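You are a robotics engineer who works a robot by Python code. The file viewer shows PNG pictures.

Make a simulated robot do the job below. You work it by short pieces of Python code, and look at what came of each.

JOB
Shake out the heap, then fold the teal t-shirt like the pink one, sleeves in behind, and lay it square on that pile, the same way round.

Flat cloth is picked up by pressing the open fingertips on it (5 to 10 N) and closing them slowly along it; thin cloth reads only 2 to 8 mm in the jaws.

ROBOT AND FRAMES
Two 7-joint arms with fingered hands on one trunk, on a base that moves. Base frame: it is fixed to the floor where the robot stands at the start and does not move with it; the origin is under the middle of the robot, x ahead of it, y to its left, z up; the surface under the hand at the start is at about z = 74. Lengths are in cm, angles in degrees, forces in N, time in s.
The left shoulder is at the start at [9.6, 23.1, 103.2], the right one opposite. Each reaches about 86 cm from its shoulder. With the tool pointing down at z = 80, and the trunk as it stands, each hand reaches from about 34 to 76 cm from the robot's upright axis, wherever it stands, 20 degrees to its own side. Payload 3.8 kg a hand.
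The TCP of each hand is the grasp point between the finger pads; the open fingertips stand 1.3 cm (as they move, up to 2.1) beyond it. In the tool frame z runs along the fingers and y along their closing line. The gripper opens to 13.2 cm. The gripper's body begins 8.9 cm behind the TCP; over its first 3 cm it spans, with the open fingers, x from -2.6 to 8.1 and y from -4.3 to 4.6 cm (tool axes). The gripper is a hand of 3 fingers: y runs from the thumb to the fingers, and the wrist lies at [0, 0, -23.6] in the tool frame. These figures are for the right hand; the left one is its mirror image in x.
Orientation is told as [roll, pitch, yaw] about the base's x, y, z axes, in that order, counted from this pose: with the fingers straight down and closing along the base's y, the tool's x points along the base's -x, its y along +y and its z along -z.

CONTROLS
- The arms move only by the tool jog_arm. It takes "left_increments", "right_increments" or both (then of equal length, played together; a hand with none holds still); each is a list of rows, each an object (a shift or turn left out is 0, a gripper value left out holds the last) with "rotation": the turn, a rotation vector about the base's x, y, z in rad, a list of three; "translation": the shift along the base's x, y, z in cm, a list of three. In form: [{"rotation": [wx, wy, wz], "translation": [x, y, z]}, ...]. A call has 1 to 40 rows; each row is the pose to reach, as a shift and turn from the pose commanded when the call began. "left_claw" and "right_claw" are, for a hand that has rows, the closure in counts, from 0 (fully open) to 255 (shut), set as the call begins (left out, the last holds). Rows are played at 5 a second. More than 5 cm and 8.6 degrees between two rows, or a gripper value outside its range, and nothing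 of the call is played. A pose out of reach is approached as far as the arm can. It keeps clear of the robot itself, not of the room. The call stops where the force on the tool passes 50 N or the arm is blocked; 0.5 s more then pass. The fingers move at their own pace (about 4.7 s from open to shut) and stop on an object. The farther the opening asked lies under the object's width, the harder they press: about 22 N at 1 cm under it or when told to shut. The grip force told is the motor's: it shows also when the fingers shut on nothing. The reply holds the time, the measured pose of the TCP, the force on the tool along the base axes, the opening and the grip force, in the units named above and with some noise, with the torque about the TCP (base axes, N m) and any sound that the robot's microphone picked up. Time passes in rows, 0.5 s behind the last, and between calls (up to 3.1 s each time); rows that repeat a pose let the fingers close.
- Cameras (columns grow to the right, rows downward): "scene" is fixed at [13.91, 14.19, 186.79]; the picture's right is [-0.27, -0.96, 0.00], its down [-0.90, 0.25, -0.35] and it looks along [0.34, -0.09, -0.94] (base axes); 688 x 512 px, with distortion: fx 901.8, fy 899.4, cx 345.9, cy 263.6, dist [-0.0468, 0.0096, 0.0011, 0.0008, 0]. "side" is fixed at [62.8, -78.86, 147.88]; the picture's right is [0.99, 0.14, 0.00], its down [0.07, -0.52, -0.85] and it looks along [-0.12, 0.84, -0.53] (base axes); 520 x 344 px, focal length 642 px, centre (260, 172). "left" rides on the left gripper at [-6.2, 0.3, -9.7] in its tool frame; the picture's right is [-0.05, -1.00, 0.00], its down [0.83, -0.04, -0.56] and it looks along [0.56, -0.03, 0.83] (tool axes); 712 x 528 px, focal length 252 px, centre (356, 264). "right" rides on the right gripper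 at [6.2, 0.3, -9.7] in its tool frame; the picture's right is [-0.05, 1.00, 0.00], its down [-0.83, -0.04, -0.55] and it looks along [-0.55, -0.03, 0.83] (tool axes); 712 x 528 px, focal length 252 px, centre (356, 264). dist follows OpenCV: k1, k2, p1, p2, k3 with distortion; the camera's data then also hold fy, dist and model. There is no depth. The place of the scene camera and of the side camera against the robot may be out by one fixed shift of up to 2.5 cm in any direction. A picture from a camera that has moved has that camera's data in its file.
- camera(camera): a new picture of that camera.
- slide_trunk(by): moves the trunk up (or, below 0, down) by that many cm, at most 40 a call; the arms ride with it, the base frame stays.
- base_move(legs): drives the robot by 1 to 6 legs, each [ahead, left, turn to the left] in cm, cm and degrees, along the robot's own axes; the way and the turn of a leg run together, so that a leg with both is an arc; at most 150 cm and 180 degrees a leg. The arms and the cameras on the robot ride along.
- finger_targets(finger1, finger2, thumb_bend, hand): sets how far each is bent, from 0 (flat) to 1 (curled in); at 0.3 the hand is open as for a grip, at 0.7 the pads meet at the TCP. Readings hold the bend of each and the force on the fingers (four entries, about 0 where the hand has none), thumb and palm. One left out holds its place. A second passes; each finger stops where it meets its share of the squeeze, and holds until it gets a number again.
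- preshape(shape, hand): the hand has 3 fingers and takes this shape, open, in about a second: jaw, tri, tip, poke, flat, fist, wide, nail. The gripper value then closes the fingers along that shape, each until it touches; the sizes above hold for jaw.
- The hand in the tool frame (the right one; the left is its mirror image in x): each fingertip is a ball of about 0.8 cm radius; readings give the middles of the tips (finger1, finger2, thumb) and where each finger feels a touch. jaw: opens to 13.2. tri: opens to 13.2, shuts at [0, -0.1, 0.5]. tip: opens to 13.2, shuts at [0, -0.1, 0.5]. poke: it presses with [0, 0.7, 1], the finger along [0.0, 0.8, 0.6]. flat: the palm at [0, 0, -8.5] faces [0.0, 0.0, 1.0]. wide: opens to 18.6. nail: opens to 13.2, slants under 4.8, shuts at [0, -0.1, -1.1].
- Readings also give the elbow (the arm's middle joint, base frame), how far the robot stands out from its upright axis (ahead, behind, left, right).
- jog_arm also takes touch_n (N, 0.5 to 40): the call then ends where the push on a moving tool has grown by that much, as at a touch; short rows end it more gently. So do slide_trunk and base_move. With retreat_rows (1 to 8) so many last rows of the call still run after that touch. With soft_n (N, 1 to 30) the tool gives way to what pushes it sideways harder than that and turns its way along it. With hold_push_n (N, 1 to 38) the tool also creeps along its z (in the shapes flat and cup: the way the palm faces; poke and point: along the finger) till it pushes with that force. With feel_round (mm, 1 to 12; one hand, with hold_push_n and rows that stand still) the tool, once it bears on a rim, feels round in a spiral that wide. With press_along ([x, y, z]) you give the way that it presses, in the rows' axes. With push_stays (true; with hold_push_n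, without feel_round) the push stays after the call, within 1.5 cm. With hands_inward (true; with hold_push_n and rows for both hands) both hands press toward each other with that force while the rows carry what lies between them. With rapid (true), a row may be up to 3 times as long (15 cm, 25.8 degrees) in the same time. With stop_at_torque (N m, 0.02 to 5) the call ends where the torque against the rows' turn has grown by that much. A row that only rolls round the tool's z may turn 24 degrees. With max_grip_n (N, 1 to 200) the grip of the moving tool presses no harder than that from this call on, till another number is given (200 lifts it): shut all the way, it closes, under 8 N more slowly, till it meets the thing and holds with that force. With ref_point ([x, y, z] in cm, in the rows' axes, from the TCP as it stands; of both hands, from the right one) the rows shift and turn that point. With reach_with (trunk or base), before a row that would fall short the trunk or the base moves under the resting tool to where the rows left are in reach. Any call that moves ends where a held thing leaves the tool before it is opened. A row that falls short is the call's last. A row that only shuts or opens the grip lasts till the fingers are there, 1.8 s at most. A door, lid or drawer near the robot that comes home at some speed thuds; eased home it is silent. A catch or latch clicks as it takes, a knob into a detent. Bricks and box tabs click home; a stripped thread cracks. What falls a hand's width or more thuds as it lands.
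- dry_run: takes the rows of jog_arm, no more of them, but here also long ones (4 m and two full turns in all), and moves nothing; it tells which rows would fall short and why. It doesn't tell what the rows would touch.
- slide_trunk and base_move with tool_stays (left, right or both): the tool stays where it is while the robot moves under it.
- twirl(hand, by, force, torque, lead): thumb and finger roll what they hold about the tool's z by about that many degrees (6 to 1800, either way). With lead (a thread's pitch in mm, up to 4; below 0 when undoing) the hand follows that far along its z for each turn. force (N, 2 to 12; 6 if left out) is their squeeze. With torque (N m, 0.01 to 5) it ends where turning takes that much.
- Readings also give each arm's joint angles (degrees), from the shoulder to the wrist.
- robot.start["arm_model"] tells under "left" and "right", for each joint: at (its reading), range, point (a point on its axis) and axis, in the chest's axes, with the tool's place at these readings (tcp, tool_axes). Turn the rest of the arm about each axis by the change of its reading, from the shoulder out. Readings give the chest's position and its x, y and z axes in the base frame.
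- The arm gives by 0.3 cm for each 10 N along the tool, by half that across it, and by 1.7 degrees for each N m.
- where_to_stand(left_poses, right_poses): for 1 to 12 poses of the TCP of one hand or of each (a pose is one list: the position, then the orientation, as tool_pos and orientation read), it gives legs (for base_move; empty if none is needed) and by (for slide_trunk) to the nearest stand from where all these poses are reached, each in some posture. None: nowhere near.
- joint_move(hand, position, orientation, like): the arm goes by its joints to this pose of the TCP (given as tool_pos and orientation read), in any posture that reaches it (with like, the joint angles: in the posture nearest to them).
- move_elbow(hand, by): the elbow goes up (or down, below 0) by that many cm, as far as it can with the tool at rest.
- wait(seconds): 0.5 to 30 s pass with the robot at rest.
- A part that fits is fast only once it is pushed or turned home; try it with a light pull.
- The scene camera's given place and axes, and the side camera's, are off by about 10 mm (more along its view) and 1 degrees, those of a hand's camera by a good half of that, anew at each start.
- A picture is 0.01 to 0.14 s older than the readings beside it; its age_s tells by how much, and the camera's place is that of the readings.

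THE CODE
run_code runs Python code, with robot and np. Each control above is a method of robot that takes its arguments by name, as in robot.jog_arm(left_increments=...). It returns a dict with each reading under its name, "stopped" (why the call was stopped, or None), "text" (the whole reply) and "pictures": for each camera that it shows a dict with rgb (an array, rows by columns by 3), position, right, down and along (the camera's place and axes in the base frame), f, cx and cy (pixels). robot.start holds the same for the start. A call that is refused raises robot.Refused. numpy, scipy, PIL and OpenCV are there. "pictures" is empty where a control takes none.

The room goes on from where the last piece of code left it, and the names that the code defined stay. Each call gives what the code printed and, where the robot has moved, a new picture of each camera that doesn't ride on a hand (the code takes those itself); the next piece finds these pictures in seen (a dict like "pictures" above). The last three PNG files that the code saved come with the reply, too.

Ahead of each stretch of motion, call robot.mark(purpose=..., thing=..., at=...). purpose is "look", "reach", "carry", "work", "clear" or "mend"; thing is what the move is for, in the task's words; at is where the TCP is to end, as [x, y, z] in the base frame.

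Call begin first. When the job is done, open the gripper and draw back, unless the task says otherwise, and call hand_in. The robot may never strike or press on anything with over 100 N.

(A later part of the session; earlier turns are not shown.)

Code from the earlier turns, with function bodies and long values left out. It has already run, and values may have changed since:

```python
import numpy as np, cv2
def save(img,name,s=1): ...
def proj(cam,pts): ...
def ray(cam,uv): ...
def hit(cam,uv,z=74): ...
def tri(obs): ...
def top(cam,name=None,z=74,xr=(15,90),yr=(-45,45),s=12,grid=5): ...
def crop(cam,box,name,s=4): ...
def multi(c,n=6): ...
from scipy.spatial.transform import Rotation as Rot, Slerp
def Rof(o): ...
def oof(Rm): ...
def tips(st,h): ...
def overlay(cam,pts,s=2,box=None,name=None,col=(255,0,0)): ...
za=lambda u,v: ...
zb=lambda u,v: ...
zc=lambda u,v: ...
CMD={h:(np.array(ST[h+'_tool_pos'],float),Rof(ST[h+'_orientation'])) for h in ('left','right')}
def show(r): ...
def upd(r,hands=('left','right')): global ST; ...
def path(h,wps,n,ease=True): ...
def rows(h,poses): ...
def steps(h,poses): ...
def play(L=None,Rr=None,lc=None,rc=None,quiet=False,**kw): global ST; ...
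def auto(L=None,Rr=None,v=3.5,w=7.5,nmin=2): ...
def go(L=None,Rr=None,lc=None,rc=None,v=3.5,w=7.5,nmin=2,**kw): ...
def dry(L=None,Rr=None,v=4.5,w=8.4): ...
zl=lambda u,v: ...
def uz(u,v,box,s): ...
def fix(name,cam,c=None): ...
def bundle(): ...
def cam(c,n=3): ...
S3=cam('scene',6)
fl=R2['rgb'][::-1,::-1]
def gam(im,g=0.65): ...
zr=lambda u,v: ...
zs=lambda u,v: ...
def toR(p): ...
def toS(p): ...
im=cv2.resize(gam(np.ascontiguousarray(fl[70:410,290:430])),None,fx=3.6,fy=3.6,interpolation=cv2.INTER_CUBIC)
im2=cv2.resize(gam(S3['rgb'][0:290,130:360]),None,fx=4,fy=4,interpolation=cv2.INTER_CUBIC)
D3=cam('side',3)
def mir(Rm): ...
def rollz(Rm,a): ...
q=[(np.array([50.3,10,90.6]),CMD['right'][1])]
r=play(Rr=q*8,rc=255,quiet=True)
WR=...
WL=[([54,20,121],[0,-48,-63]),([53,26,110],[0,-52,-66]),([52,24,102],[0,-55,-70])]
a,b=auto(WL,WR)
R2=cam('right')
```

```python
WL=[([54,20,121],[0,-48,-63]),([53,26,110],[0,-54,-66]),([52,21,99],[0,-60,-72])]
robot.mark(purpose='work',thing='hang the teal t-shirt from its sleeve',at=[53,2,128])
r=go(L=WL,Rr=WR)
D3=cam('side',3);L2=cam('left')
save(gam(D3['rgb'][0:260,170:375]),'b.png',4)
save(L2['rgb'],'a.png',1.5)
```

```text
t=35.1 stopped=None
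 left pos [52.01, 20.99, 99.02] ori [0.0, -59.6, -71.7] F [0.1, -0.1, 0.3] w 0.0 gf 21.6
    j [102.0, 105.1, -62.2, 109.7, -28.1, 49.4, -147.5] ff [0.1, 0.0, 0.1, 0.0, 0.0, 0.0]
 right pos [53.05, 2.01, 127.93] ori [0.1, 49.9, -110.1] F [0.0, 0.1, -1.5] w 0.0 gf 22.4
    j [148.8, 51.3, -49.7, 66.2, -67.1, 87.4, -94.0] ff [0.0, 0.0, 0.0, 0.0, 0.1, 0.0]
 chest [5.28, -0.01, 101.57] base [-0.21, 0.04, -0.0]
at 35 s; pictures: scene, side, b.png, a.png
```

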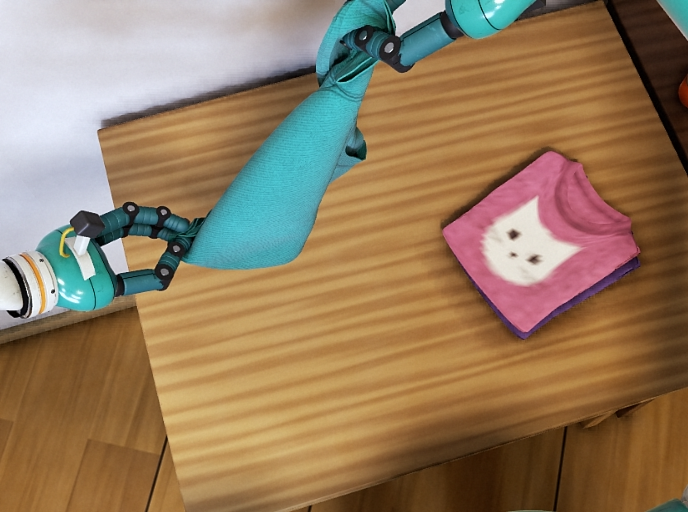

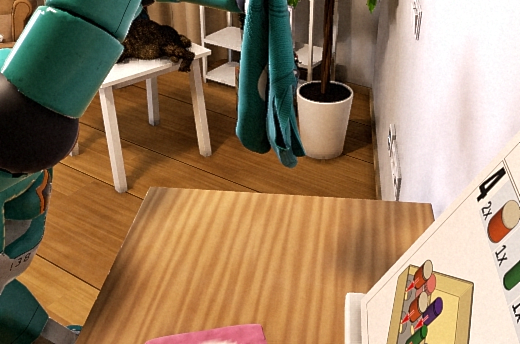

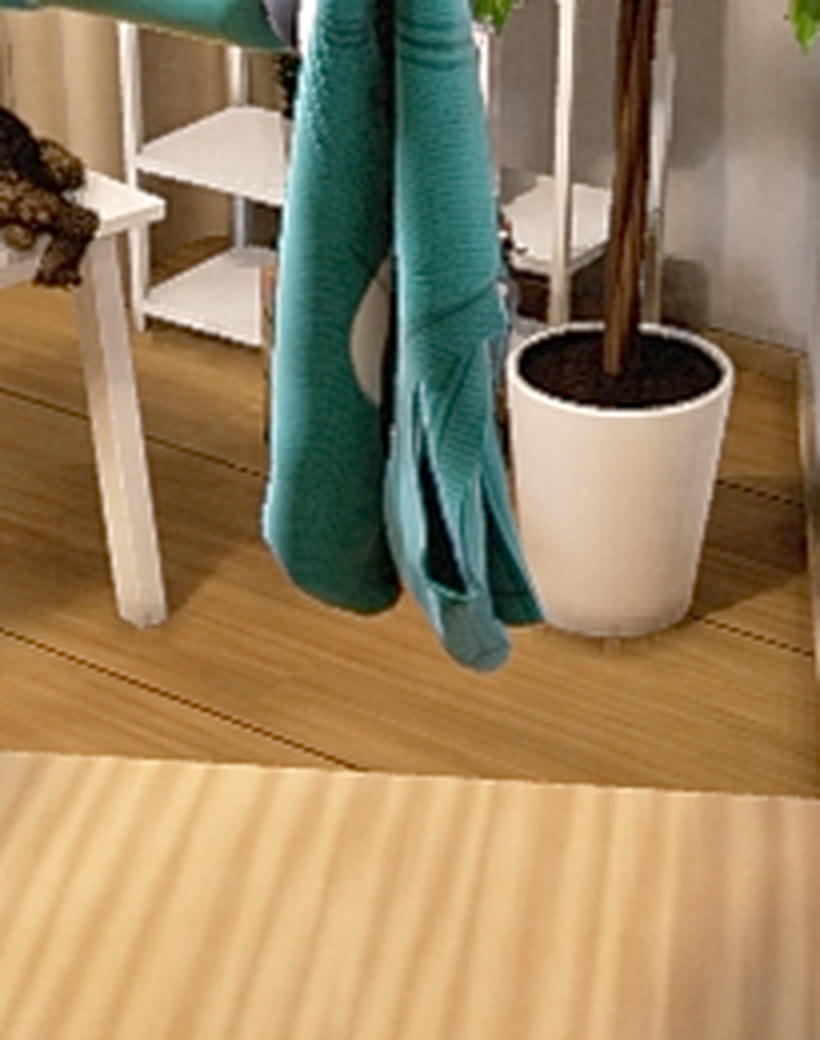

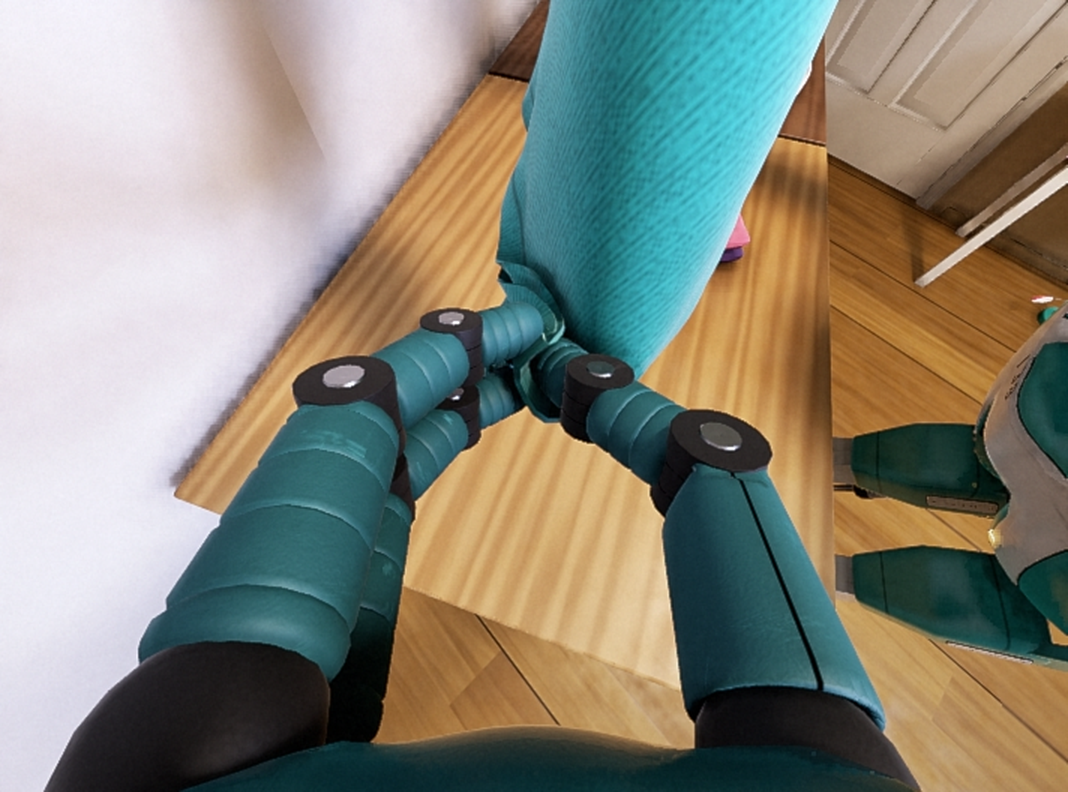

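```python
robot.mark(purpose='work',thing='shake out the teal t-shirt',at=[53,2,130])
p,Rm=CMD['left']
q=[(p,Rm)]*3+path('left',[([50,27,100],None)],4)
r=play(L=q,lc=130,quiet=True)
p,Rm=CMD['right']
sh=[(p+np.array(o,float),Rm) for o in [(0,0,7),(0,0,-2),(0,0,7),(0,0,-2),(0,0,5),(0,0,2),(0,0,2),(0,0,2)]]
r=play(Rr=sh,rapid=True)
D3=cam('side',4);L2=cam('left');S3=cam('scene')
save(gam(D3['rgb'][0:300,170:375]),'b.png',3.6)
save(L2['rgb'],'a.png',1.8)
save(gam(S3['rgb'][0:300,200:480]),'c.png',3.3)
```

```text
t=41.1 stopped=None
 left pos [50.04, 26.99, 100.0] ori [-0.3, -60.0, -71.8] F [0.2, -0.1, 0.1] w 6.51 gf 0.1
    j [98.6, 112.9, -62.6, 105.9, -18.7, 57.5, -158.6] ff [0.0, 0.0, 0.0, 0.0, 0.0, 0.0]
 right pos [53.05, 1.98, 129.94] ori [0.1, 50.1, -109.9] F [-0.2, -0.3, -1.1] w 0.0 gf 21.8
    j [151.5, 49.2, -49.6, 60.5, -67.2, 89.8, -96.0] ff [0.1, 0.0, 0.0, 0.1, 0.1, 0.0]
 chest [5.27, -0.02, 101.63] base [-0.2, 0.04, -0.0]
at 41 s; pictures: scene, side, b.png, a.png, c.png
```

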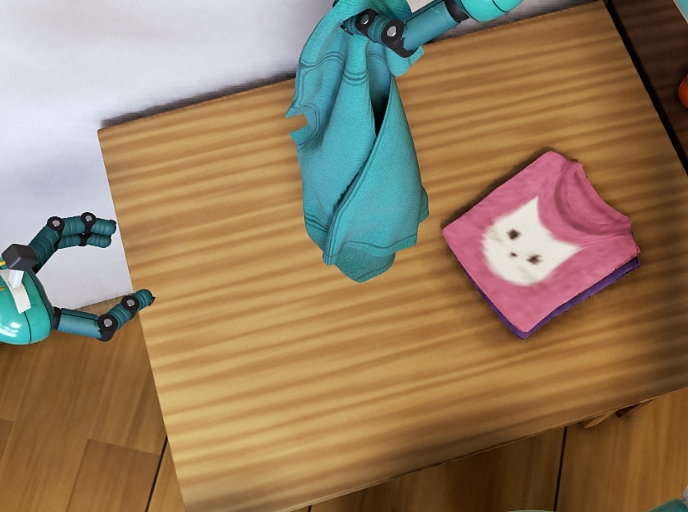

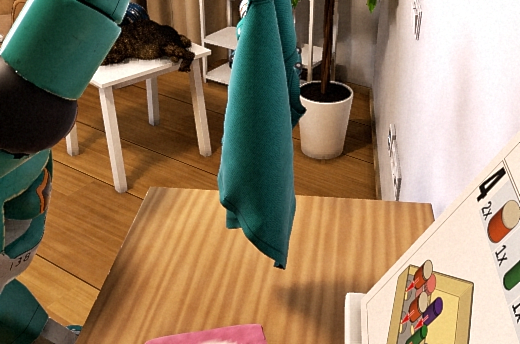

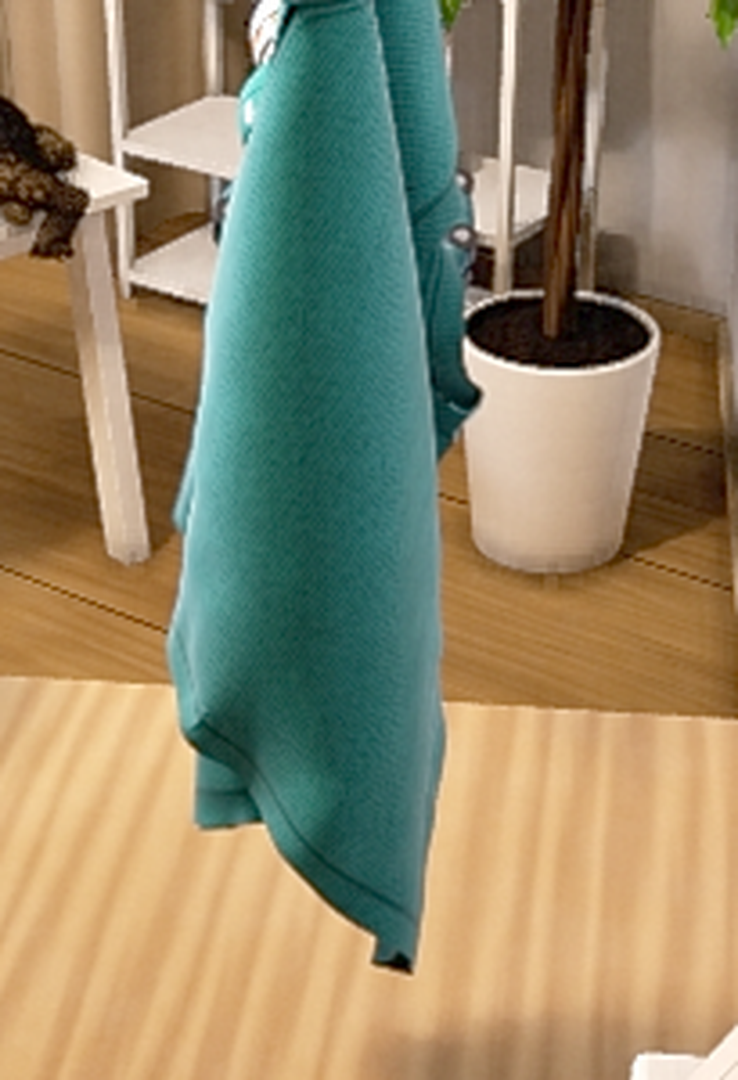

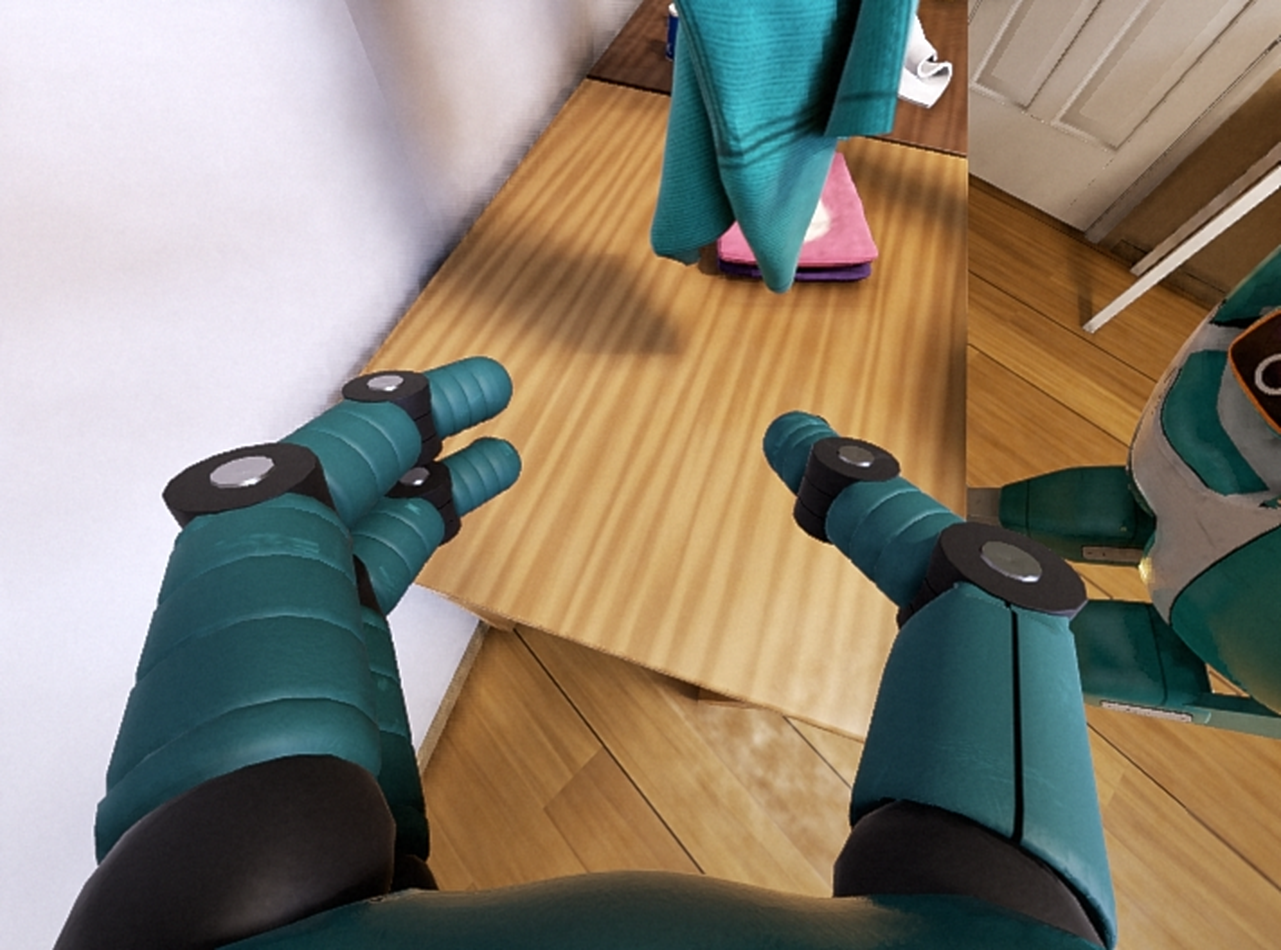

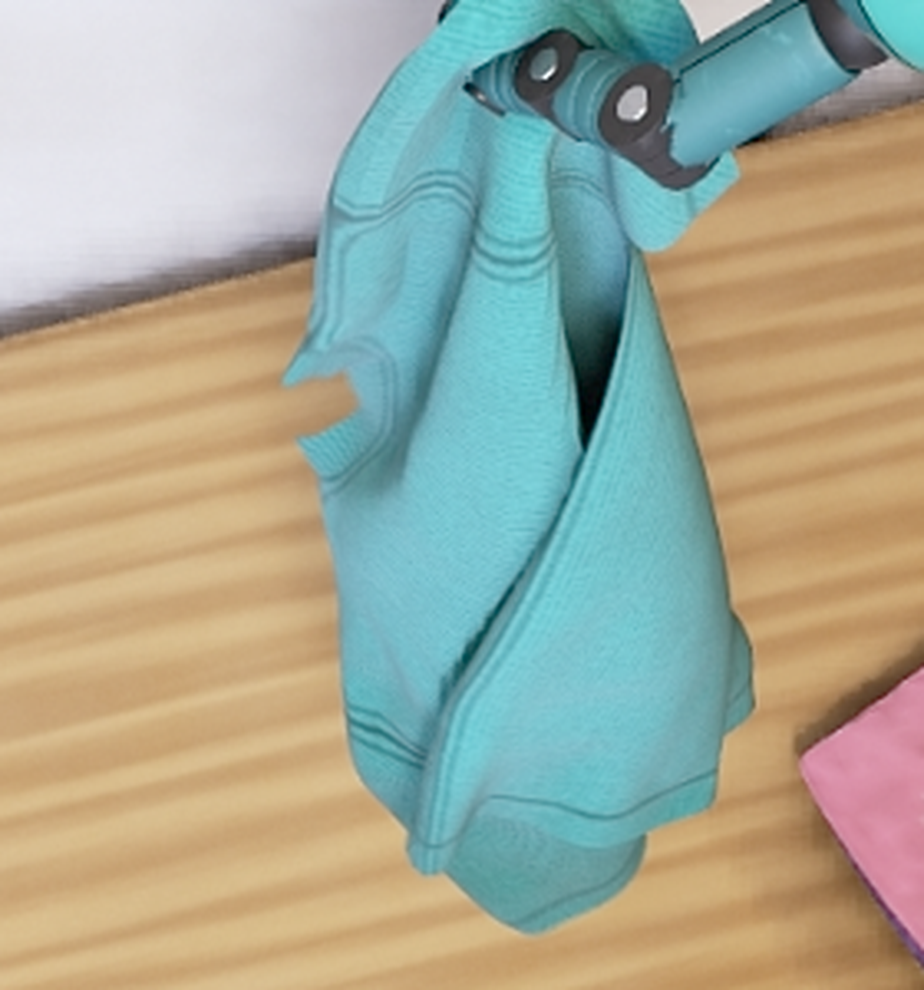

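```python
L2=cam('left',8);S3=cam('scene',6)
zS=lambda u,v:uz(u,v,(200,0),3.3); zL=lambda u,v:uz(u,v,(0,0),1.8); zD=lambda u,v:uz(u,v,(170,0),3.6)
print('tip',tri([(S3,zS(528,935)),(L2,zL(780,291))]),tri([(S3,zS(528,935)),(D3,zD(198,828))]))
print('armhole',tri([(S3,zS(350,728)),(L2,zL(722,160))]))
print('hem corner',tri([(S3,zS(425,872)),(L2,zL(860,135))]))
print('cuff2',tri([(S3,zS(643,850)),(D3,zD(262,822))]))
print('low',tri([(L2,zL(680,262)),(D3,zD(400,972))]))
save(gam(L2['rgb'][0:180,340:520]),'a.png',5.5)
save(gam(S3['rgb'][170:300,290:440]),'b.png',6.5)
```

```text
tip (array([46.5902945 ,  2.84660643, 86.17137315]), [0.17999238563140604, 0.17999238563141387]) (array([46.77530761,  2.45394935, 84.77124537]), [0.4727521389031644, 0.47275213890316553])
armhole (array([51.93903488,  7.63464824, 96.3935936 ]), [0.13898985939270808, 0.13898985939272218])
hem corner (array([45.78552895,  6.65403434, 98.38747838]), [0.209898737369376, 0.20989873736937983])
cuff2 (array([49.13286081, -1.51741707, 87.75936495]), [0.8698328478775816, 0.8698328478775837])
low (array([55.76877943, -2.75426145, 81.65962591]), [0.3191176538549041, 0.319117653854926])
at 43 s; pictures: a.png, b.png
```

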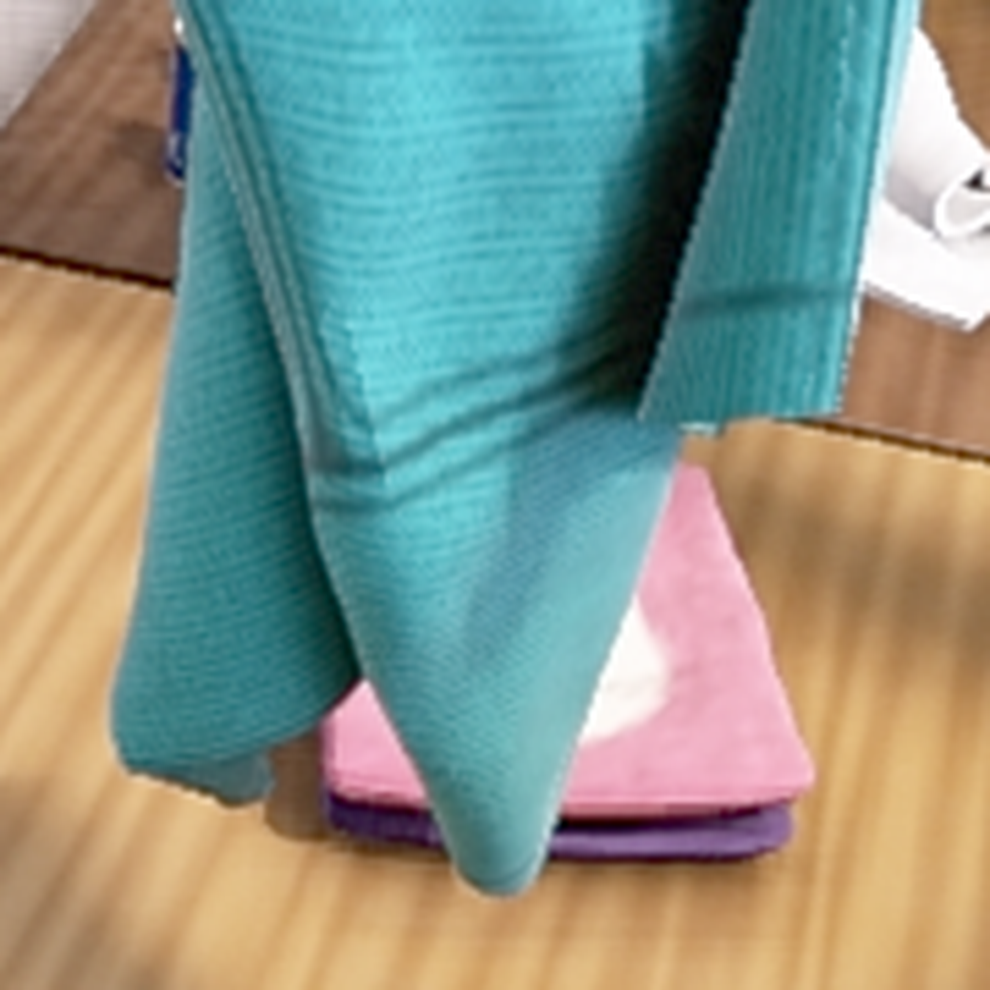

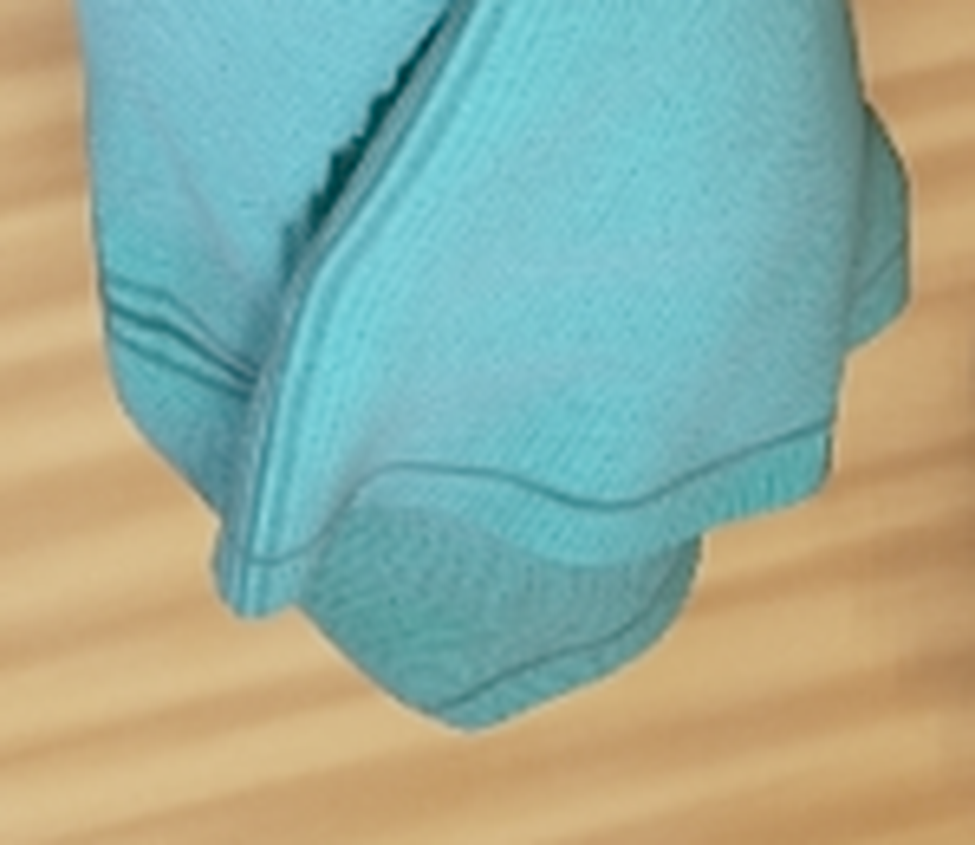

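```python
def frame(z,y):
    z=np.array(z,float);z/=np.linalg.norm(z);y=np.array(y,float);y-=z*(y@z);y/=np.linalg.norm(y)
    return np.stack([np.cross(y,z),y,z],1)
Rg=frame([0.42,-0.88,-0.2],[0.85,0.3,-0.35]);print(oof(Rg))
G=np.array([49.3,2.9,90.2])
WL=[(G-8*Rg[:,2],Rg),(G,Rg)]
d=dry(L=WL);print(d.keys())
```

```text
[-58.87418223 -67.1263738   -3.57633437]
left hand would fall short: row 4, 5, 6, 7 (row 4: joint 7 at its end (1 is at the shoulder); short by 0.4 cm and 1.0 degrees; another posture of the arm reaches the last pose; with reach_with the robot looks for a place from which the rows are in reach)
left fingertips at the last pose, as now bent (base frame): [[53.3, 4.3, 89.9], [52.3, 4.4, 87.7], [46.0, 0.6, 91.5]]
dict_keys(['stopped', 'text', 'left hand would fall short', 'left fingertips at the last pose, as now bent (base frame)', 'pictures'])
at 43 s; pictures: scene, side
```

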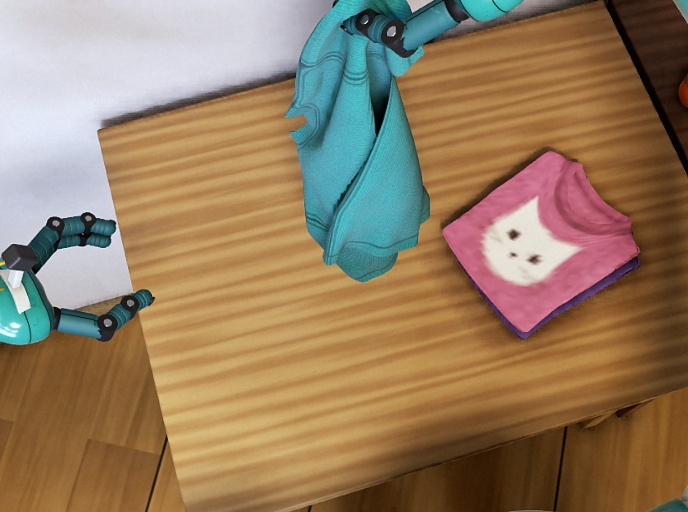

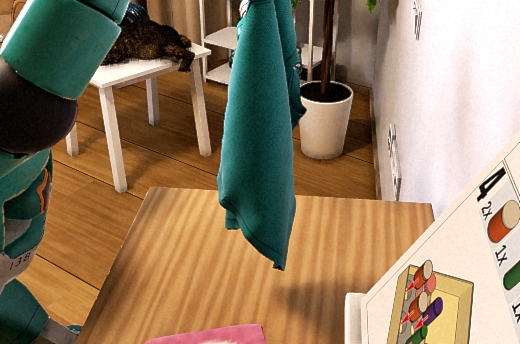

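```python
for z,y in [([0.38,-0.8,-0.45],[0.88,0.3,-0.3]),([0.3,-0.8,-0.52],[0.88,0.3,-0.3]),([0.35,-0.72,-0.6],[0.88,0.3,-0.3]),([0.3,-0.85,-0.42],[0.9,0.3,-0.15])]:
    Rg=frame(z,y);print(oof(Rg).round(0),Rg[:,1].round(2))
    WL=[(G+np.array([-2,7.5,2.]),Rg),(G,Rg)]
    a,b=auto(WL,None)
    print(robot.dry_run(left_increments=rows('left',a))['text'][:200])
```

```text
[-24. -60. -37.] [ 0.83  0.51 -0.21]
every row is in reach
left fingertips at the last pose, as now bent (base frame): [[53.3, 4.2, 90.2], [52.4, 4.9, 88.1], [46.0, 0.4, 90.9]]
[-22. -56. -43.] [ 0.86  0.46 -0.21]
every row is in reach
left fingertips at the last pose, as now bent (base frame): [[53.4, 3.9, 90.1], [52.4, 4.8, 88.1], [45.8, 0.6, 90.9]]
[-14. -52. -47.] [ 0.84  0.53 -0.15]
every row is in reach
left fingertips at the last pose, as now bent (base frame): [[53.3, 4.1, 90.3], [52.3, 5.2, 88.4], [45.9, 0.4, 90.6]]
[-16. -64. -53.] [ 0.92  0.38 -0.12]
every row is in reach
left fingertips at the last pose, as now bent (base frame): [[53.4, 3.6, 90.6], [52.8, 4.4, 88.4], [45.6, 1.0, 90.6]]
at 43 s; pictures: scene, side
```

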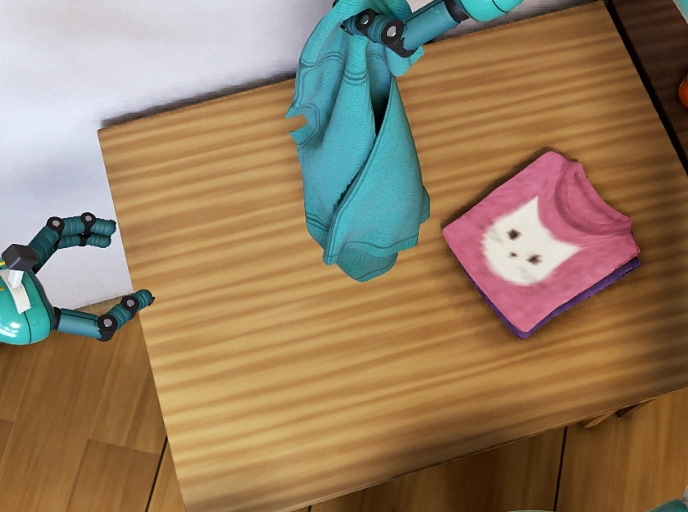

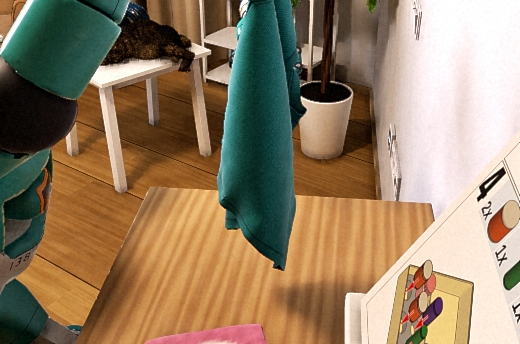

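```python
Rg=frame([0.36,-0.83,-0.43],[0.88,0.3,-0.3])
WL=[(G+np.array([-1.6,7.5,1.6]),Rg),(G,Rg)]
robot.mark(purpose='reach',thing='other sleeve of the teal t-shirt',at=list(G))
r=go(L=WL,lc=150,v=3)
L2=cam('left');S3=cam('scene');D3=cam('side')
save(gam(L2['rgb']),'a.png',1.5)
save(gam(S3['rgb'][150:340,230:450]),'b.png',4.5)
save(gam(D3['rgb'][100:290,170:340]),'c.png',5)
```

```text
t=45.8 stopped=None
 left pos [49.28, 2.86, 90.26] ori [-27.9, -60.7, -35.4] F [0.2, 0.2, 0.5] w 5.44 gf 0.0
    j [109.2, 84.7, -79.6, 131.5, -107.2, 15.3, -54.9] ff [0.0, 0.0, 0.0, 0.0, 0.0, 0.0]
 right pos [53.03, 2.01, 129.95] ori [0.1, 50.1, -109.8] F [-0.2, -0.3, -1.1] w 0.0 gf 21.7
    j [151.5, 49.2, -49.6, 60.5, -67.2, 89.8, -96.0] ff [0.0, 0.0, 0.1, 0.0, 0.0, 0.0]
 chest [5.25, -0.0, 101.65] base [-0.21, 0.04, -0.0]
at 46 s; pictures: scene, side, a.png, b.png, c.png
```

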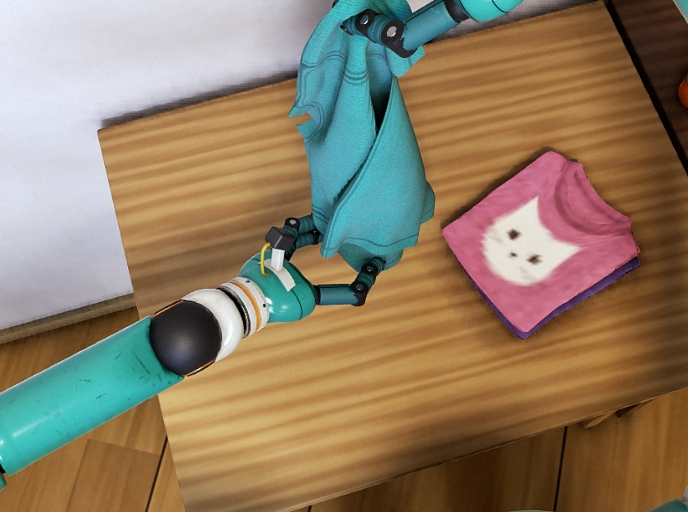

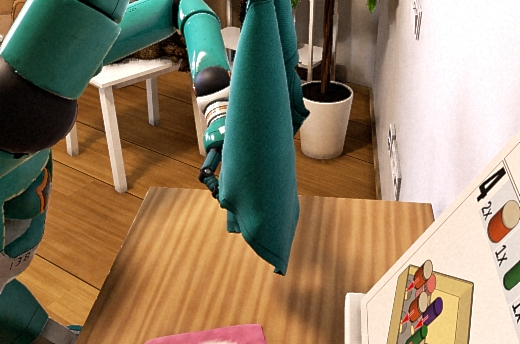

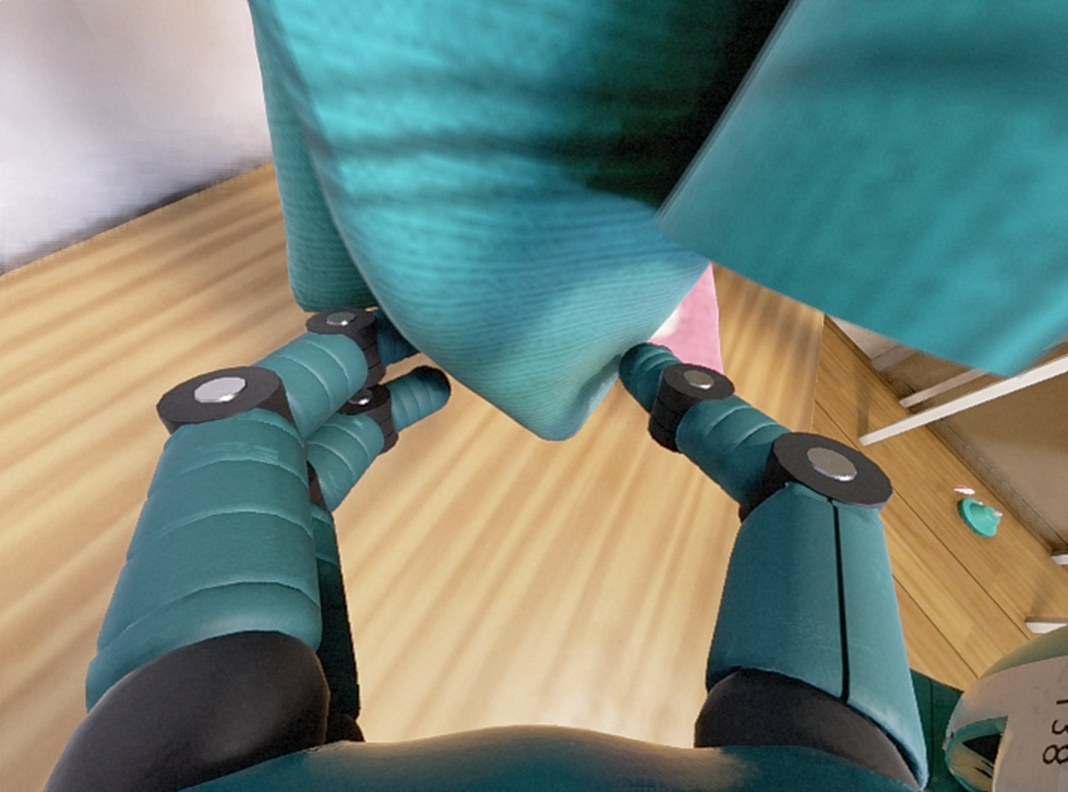

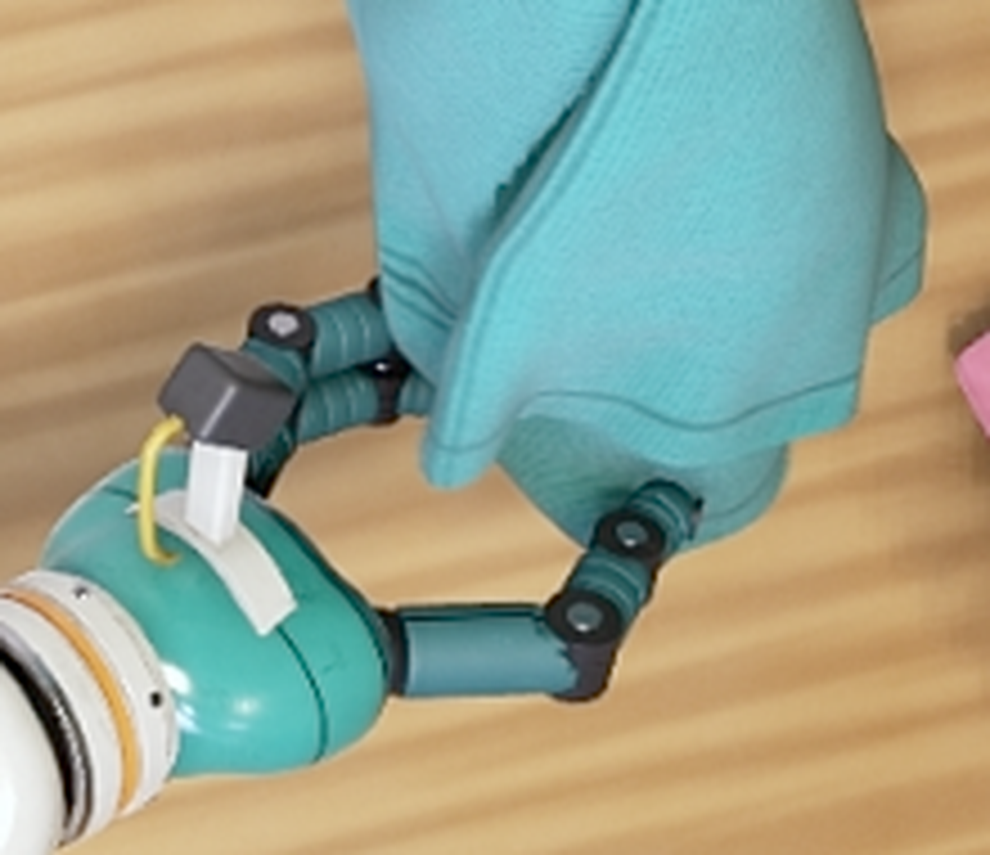

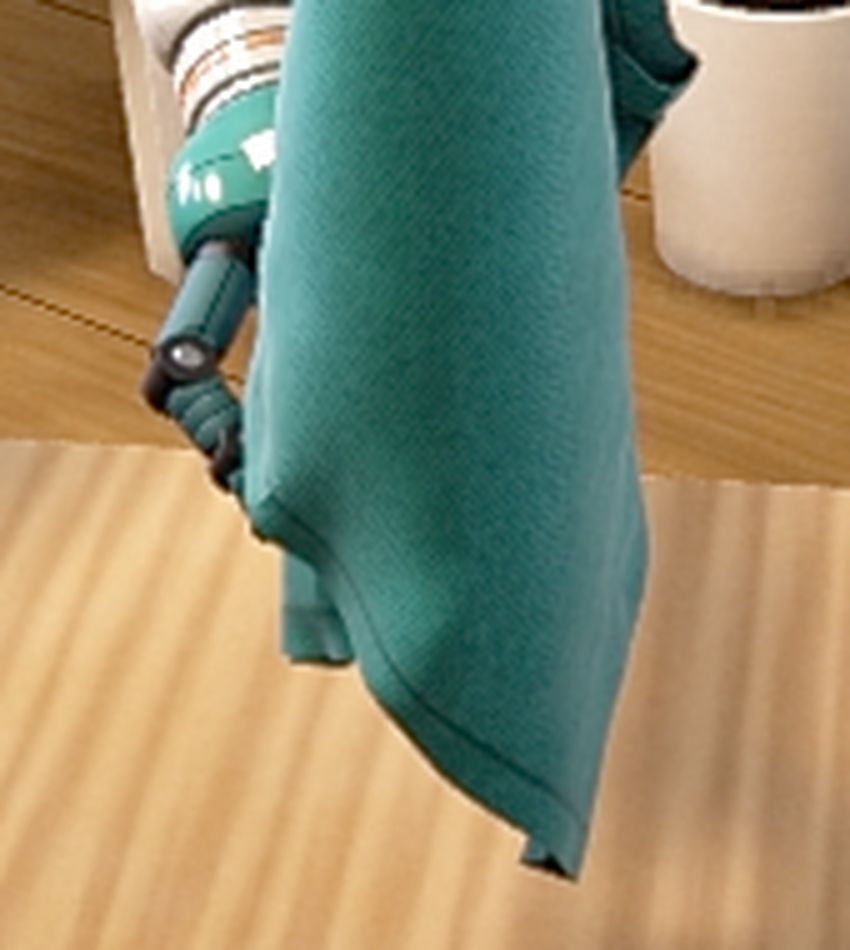

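```python
q=path('left',[(G+np.array([0.5,-0.9,0.1]),None)],2)
r=play(L=q+[q[-1]]*7,lc=255,quiet=True)
L2=cam('left');save(gam(L2['rgb']),'a.png',1.2)
WL=[([50,14,97],Rof([-12,-52,-50])),([50,24,109],Rof([0,-42,-62])),([50,27,122],Rof([0,-38,-65]))]
WR=[([52,-4,127],mir(Rof([0,-52,-72]))),([50,-10.5,122],mir(Rof([0,-55,-75])))]
a,b=auto(WL,WR,v=3)
print(len(a),[round(float(np.linalg.norm(x[0]-y[0])),1) for x,y in zip(a,b)])
print(robot.dry_run(left_increments=rows('left',a),right_increments=rows('right',b))['text'][:400])
```

```text
19 [39.1, 38.4, 37.6, 36.8, 36.1, 35.4, 34.9, 34.6, 34.4, 34.5, 34.6, 34.8, 35.0, 35.3, 35.7, 36.1, 36.6, 37.1, 37.5]
every row is in reach
left fingertips at the last pose, as now bent (base frame): [[51.0, 26.0, 122.2], [50.4, 27.8, 120.8], [49.3, 26.3, 121.6]]
right fingertips at the last pose, as now bent (base frame): [[50.3, -9.4, 122.7], [50.4, -10.8, 120.7], [49.3, -9.9, 121.7]]
at 50 s; pictures: scene, side, a.png
```

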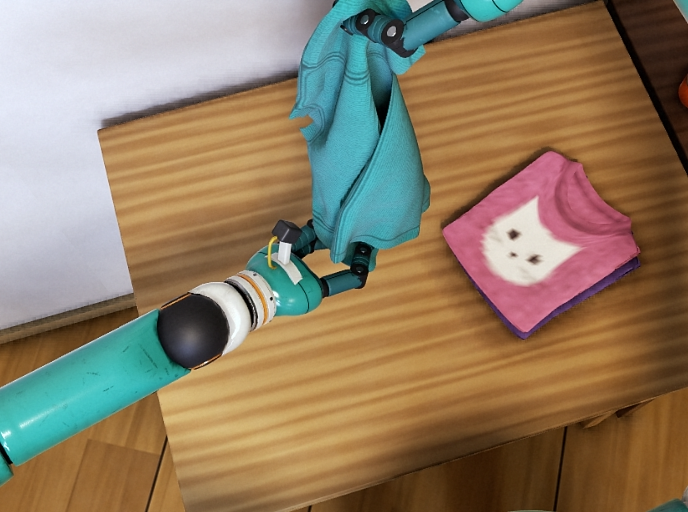

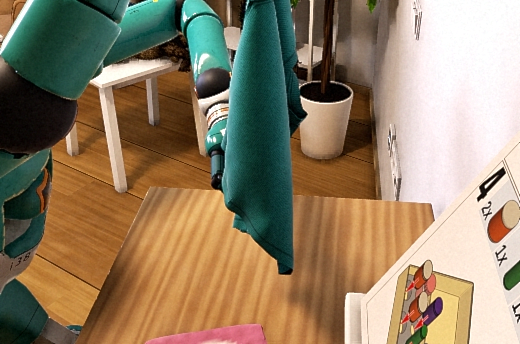

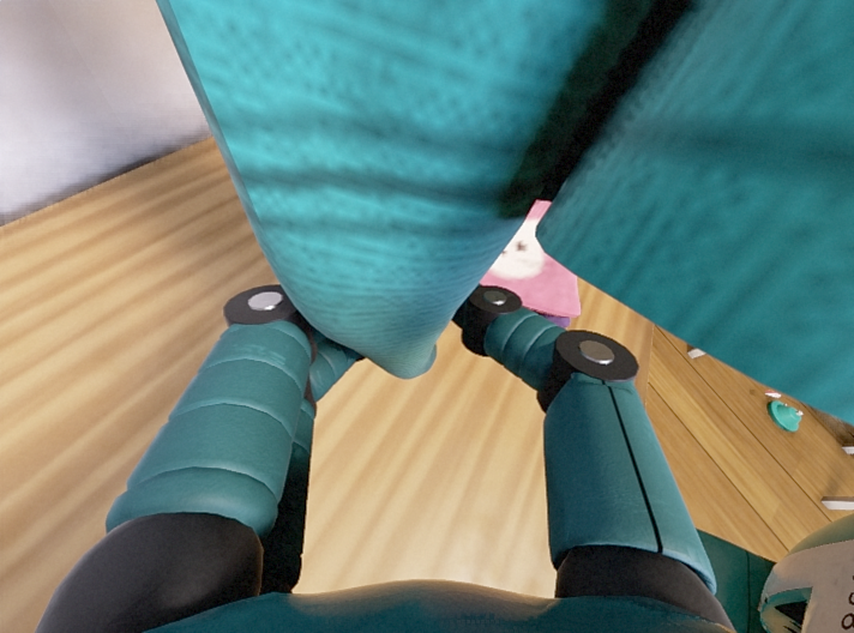

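```python
robot.mark(purpose='work',thing='spread the teal t-shirt by its sleeves',at=[50,27,122])
r=play(a,b)
L2=cam('left');R2=cam('right');S3=cam('scene');D3=cam('side')
save(gam(L2['rgb']),'a.png',1.3);save(gam(R2['rgb']),'b.png',1.3)
save(gam(S3['rgb'],.8),'c.png',1.8)
```

```text
t=54.1 stopped=None
 left pos [49.93, 26.98, 122.06] ori [-0.2, -38.0, -64.9] F [0.2, -0.9, -0.4] w 0.0 gf 22.2
    j [149.4, 85.7, -63.1, 72.4, -52.9, 105.5, -113.1] ff [0.0, 0.0, 0.1, 0.0, 0.0, 0.0]
 right pos [50.0, -10.51, 122.03] ori [0.0, 55.0, -105.0] F [-0.6, 0.7, -0.8] w 0.0 gf 21.8
    j [128.8, 74.5, -38.4, 88.3, -54.6, 83.4, -101.8] ff [0.0, 0.0, 0.1, 0.0, 0.0, 0.1]
 chest [5.29, 0.01, 101.53] base [-0.21, 0.04, -0.0]
at 54 s; pictures: scene, side, a.png, b.png, c.png
```

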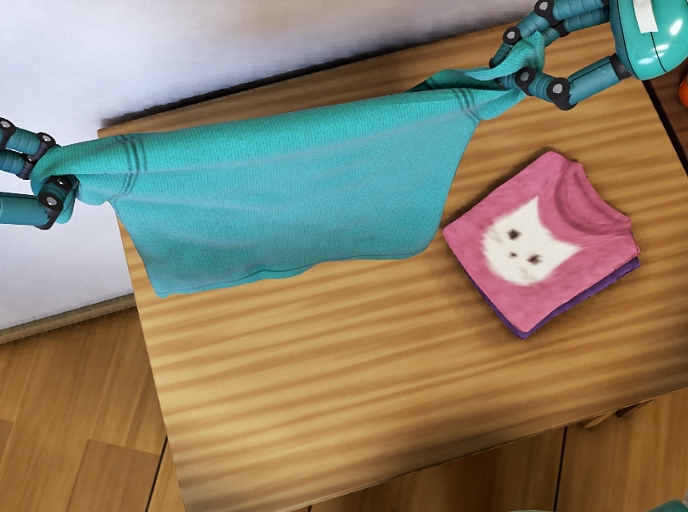

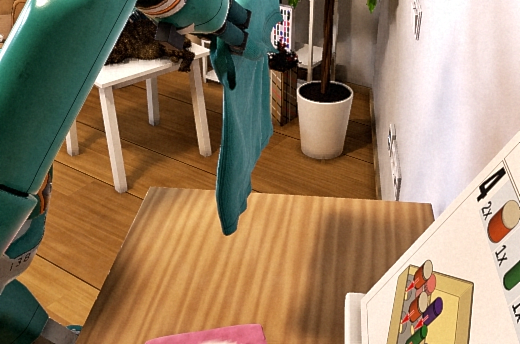

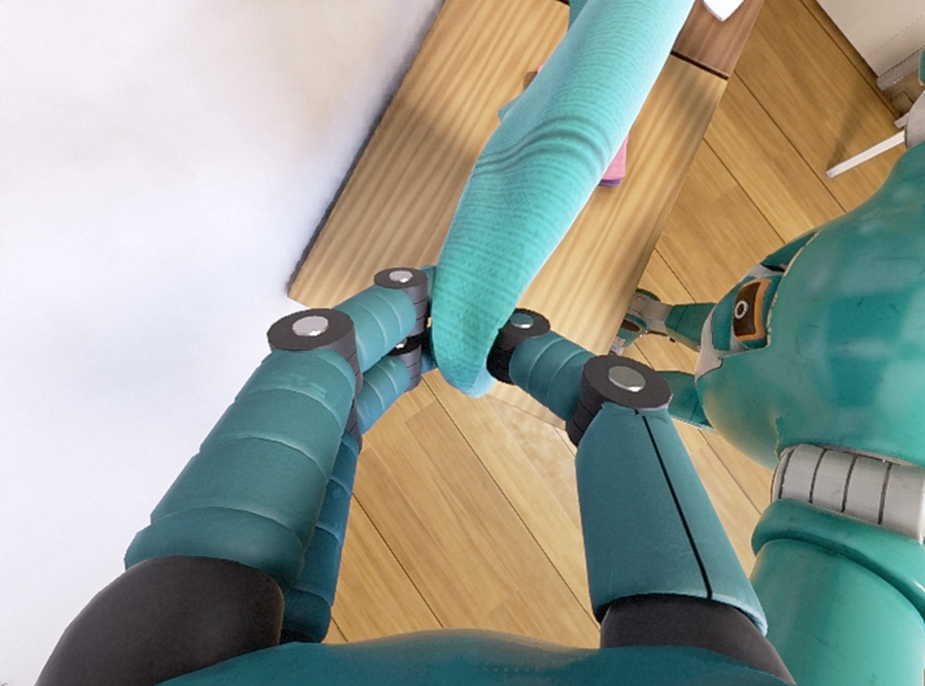

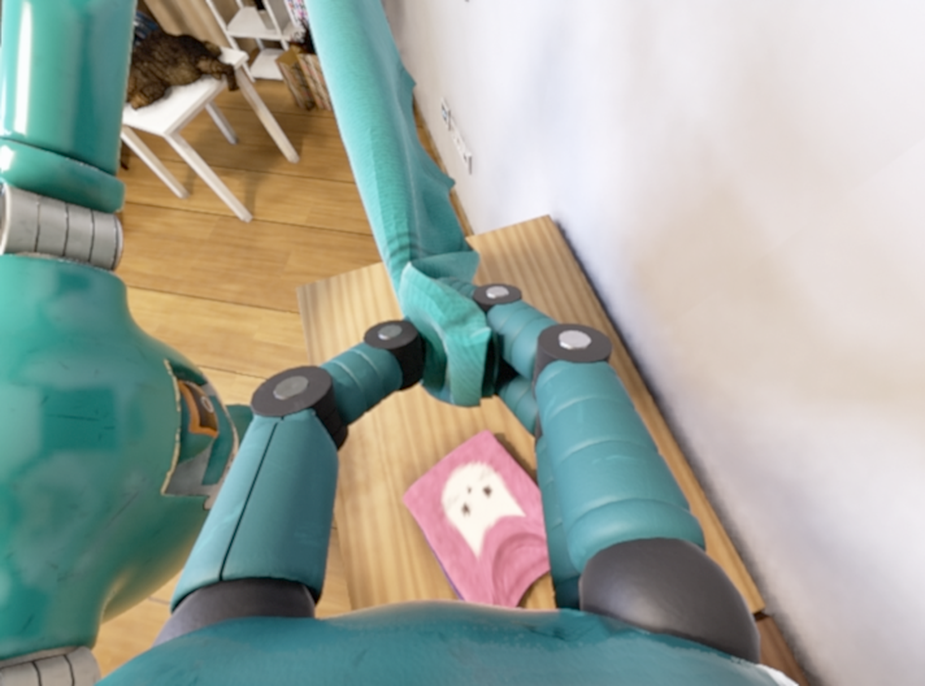

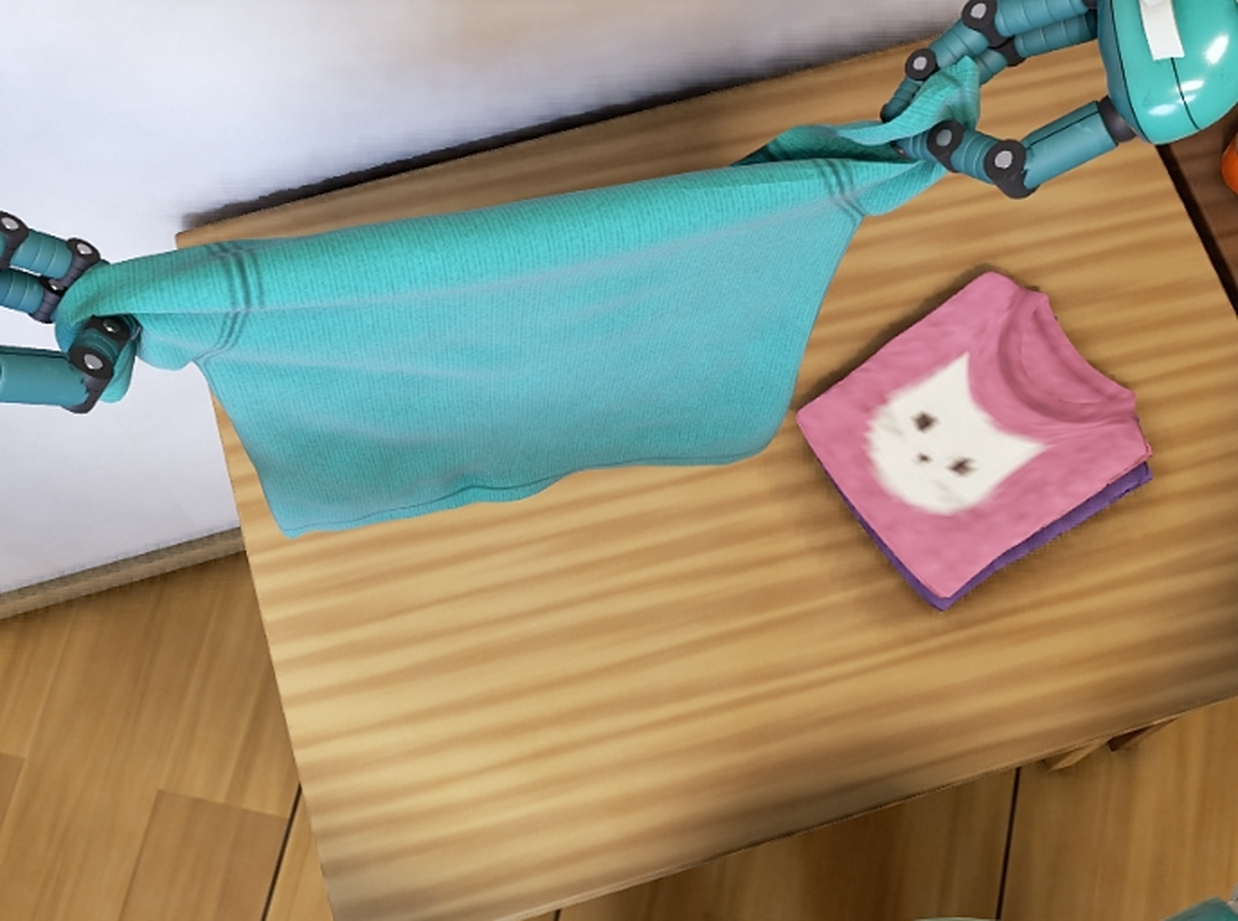

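```python
S3=cam('scene');D3=cam('side',6)
print('right hem corner',tri([(S3,(425,254)),(D3,(228,235))]))
for z in (88,90,92): print(z,hit(S3,(160,297),z),hit(S3,(428,252),z))
save(gam(D3['rgb'][0:260,170:330]),'a.png',4)
OL=lambda p,y:Rof([0,p,y]); OR=lambda p,y:mir(Rof([0,p,y]))
yl,yr=26.7,-10.3
WL=[([40,yl,117],OL(-36,-65)),([33,yl,108],OL(-32,-65)),([39,yl,100],OL(-30,-62)),([52,yl,91],OL(-30,-58)),([67,yl,83.5],OL(-30,-55))]
WR=[([40,yr,117],OR(-50,-75)),([33,yr,108],OR(-45,-75)),([39,yr,100],OR(-45,-72)),([52,yr,91],OR(-45,-68)),([67,yr,83.5],OR(-45,-62))]
a,b=auto(WL,WR,v=3);print(len(a))
print(robot.dry_run(left_increments=rows('left',a),right_increments=rows('right',b))['text'][:600])
```

```text
right hem corner (array([47.86385163, -4.9133646 , 89.0232995 ]), [0.560289476802621, 0.5602894768026256])
88 [50.35837296 25.47964679 88.        ] [47.82180122 -5.71017585 88.        ]
90 [49.60990943 25.24222387 90.        ] [47.1252405 -5.3093989 90.       ]
92 [48.8614459  25.00480096 92.        ] [46.42867979 -4.90862196 92.        ]
30
every row is in reach
left fingertips at the last pose, as now bent (base frame): [[68.0, 25.8, 83.6], [67.0, 27.6, 82.5], [66.6, 26.1, 83.1]]
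right fingertips at the last pose, as now bent (base frame): [[67.6, -9.2, 84.0], [67.2, -10.9, 82.2], [66.5, -9.6, 83.1]]
at 55 s; pictures: scene, side, a.png
```

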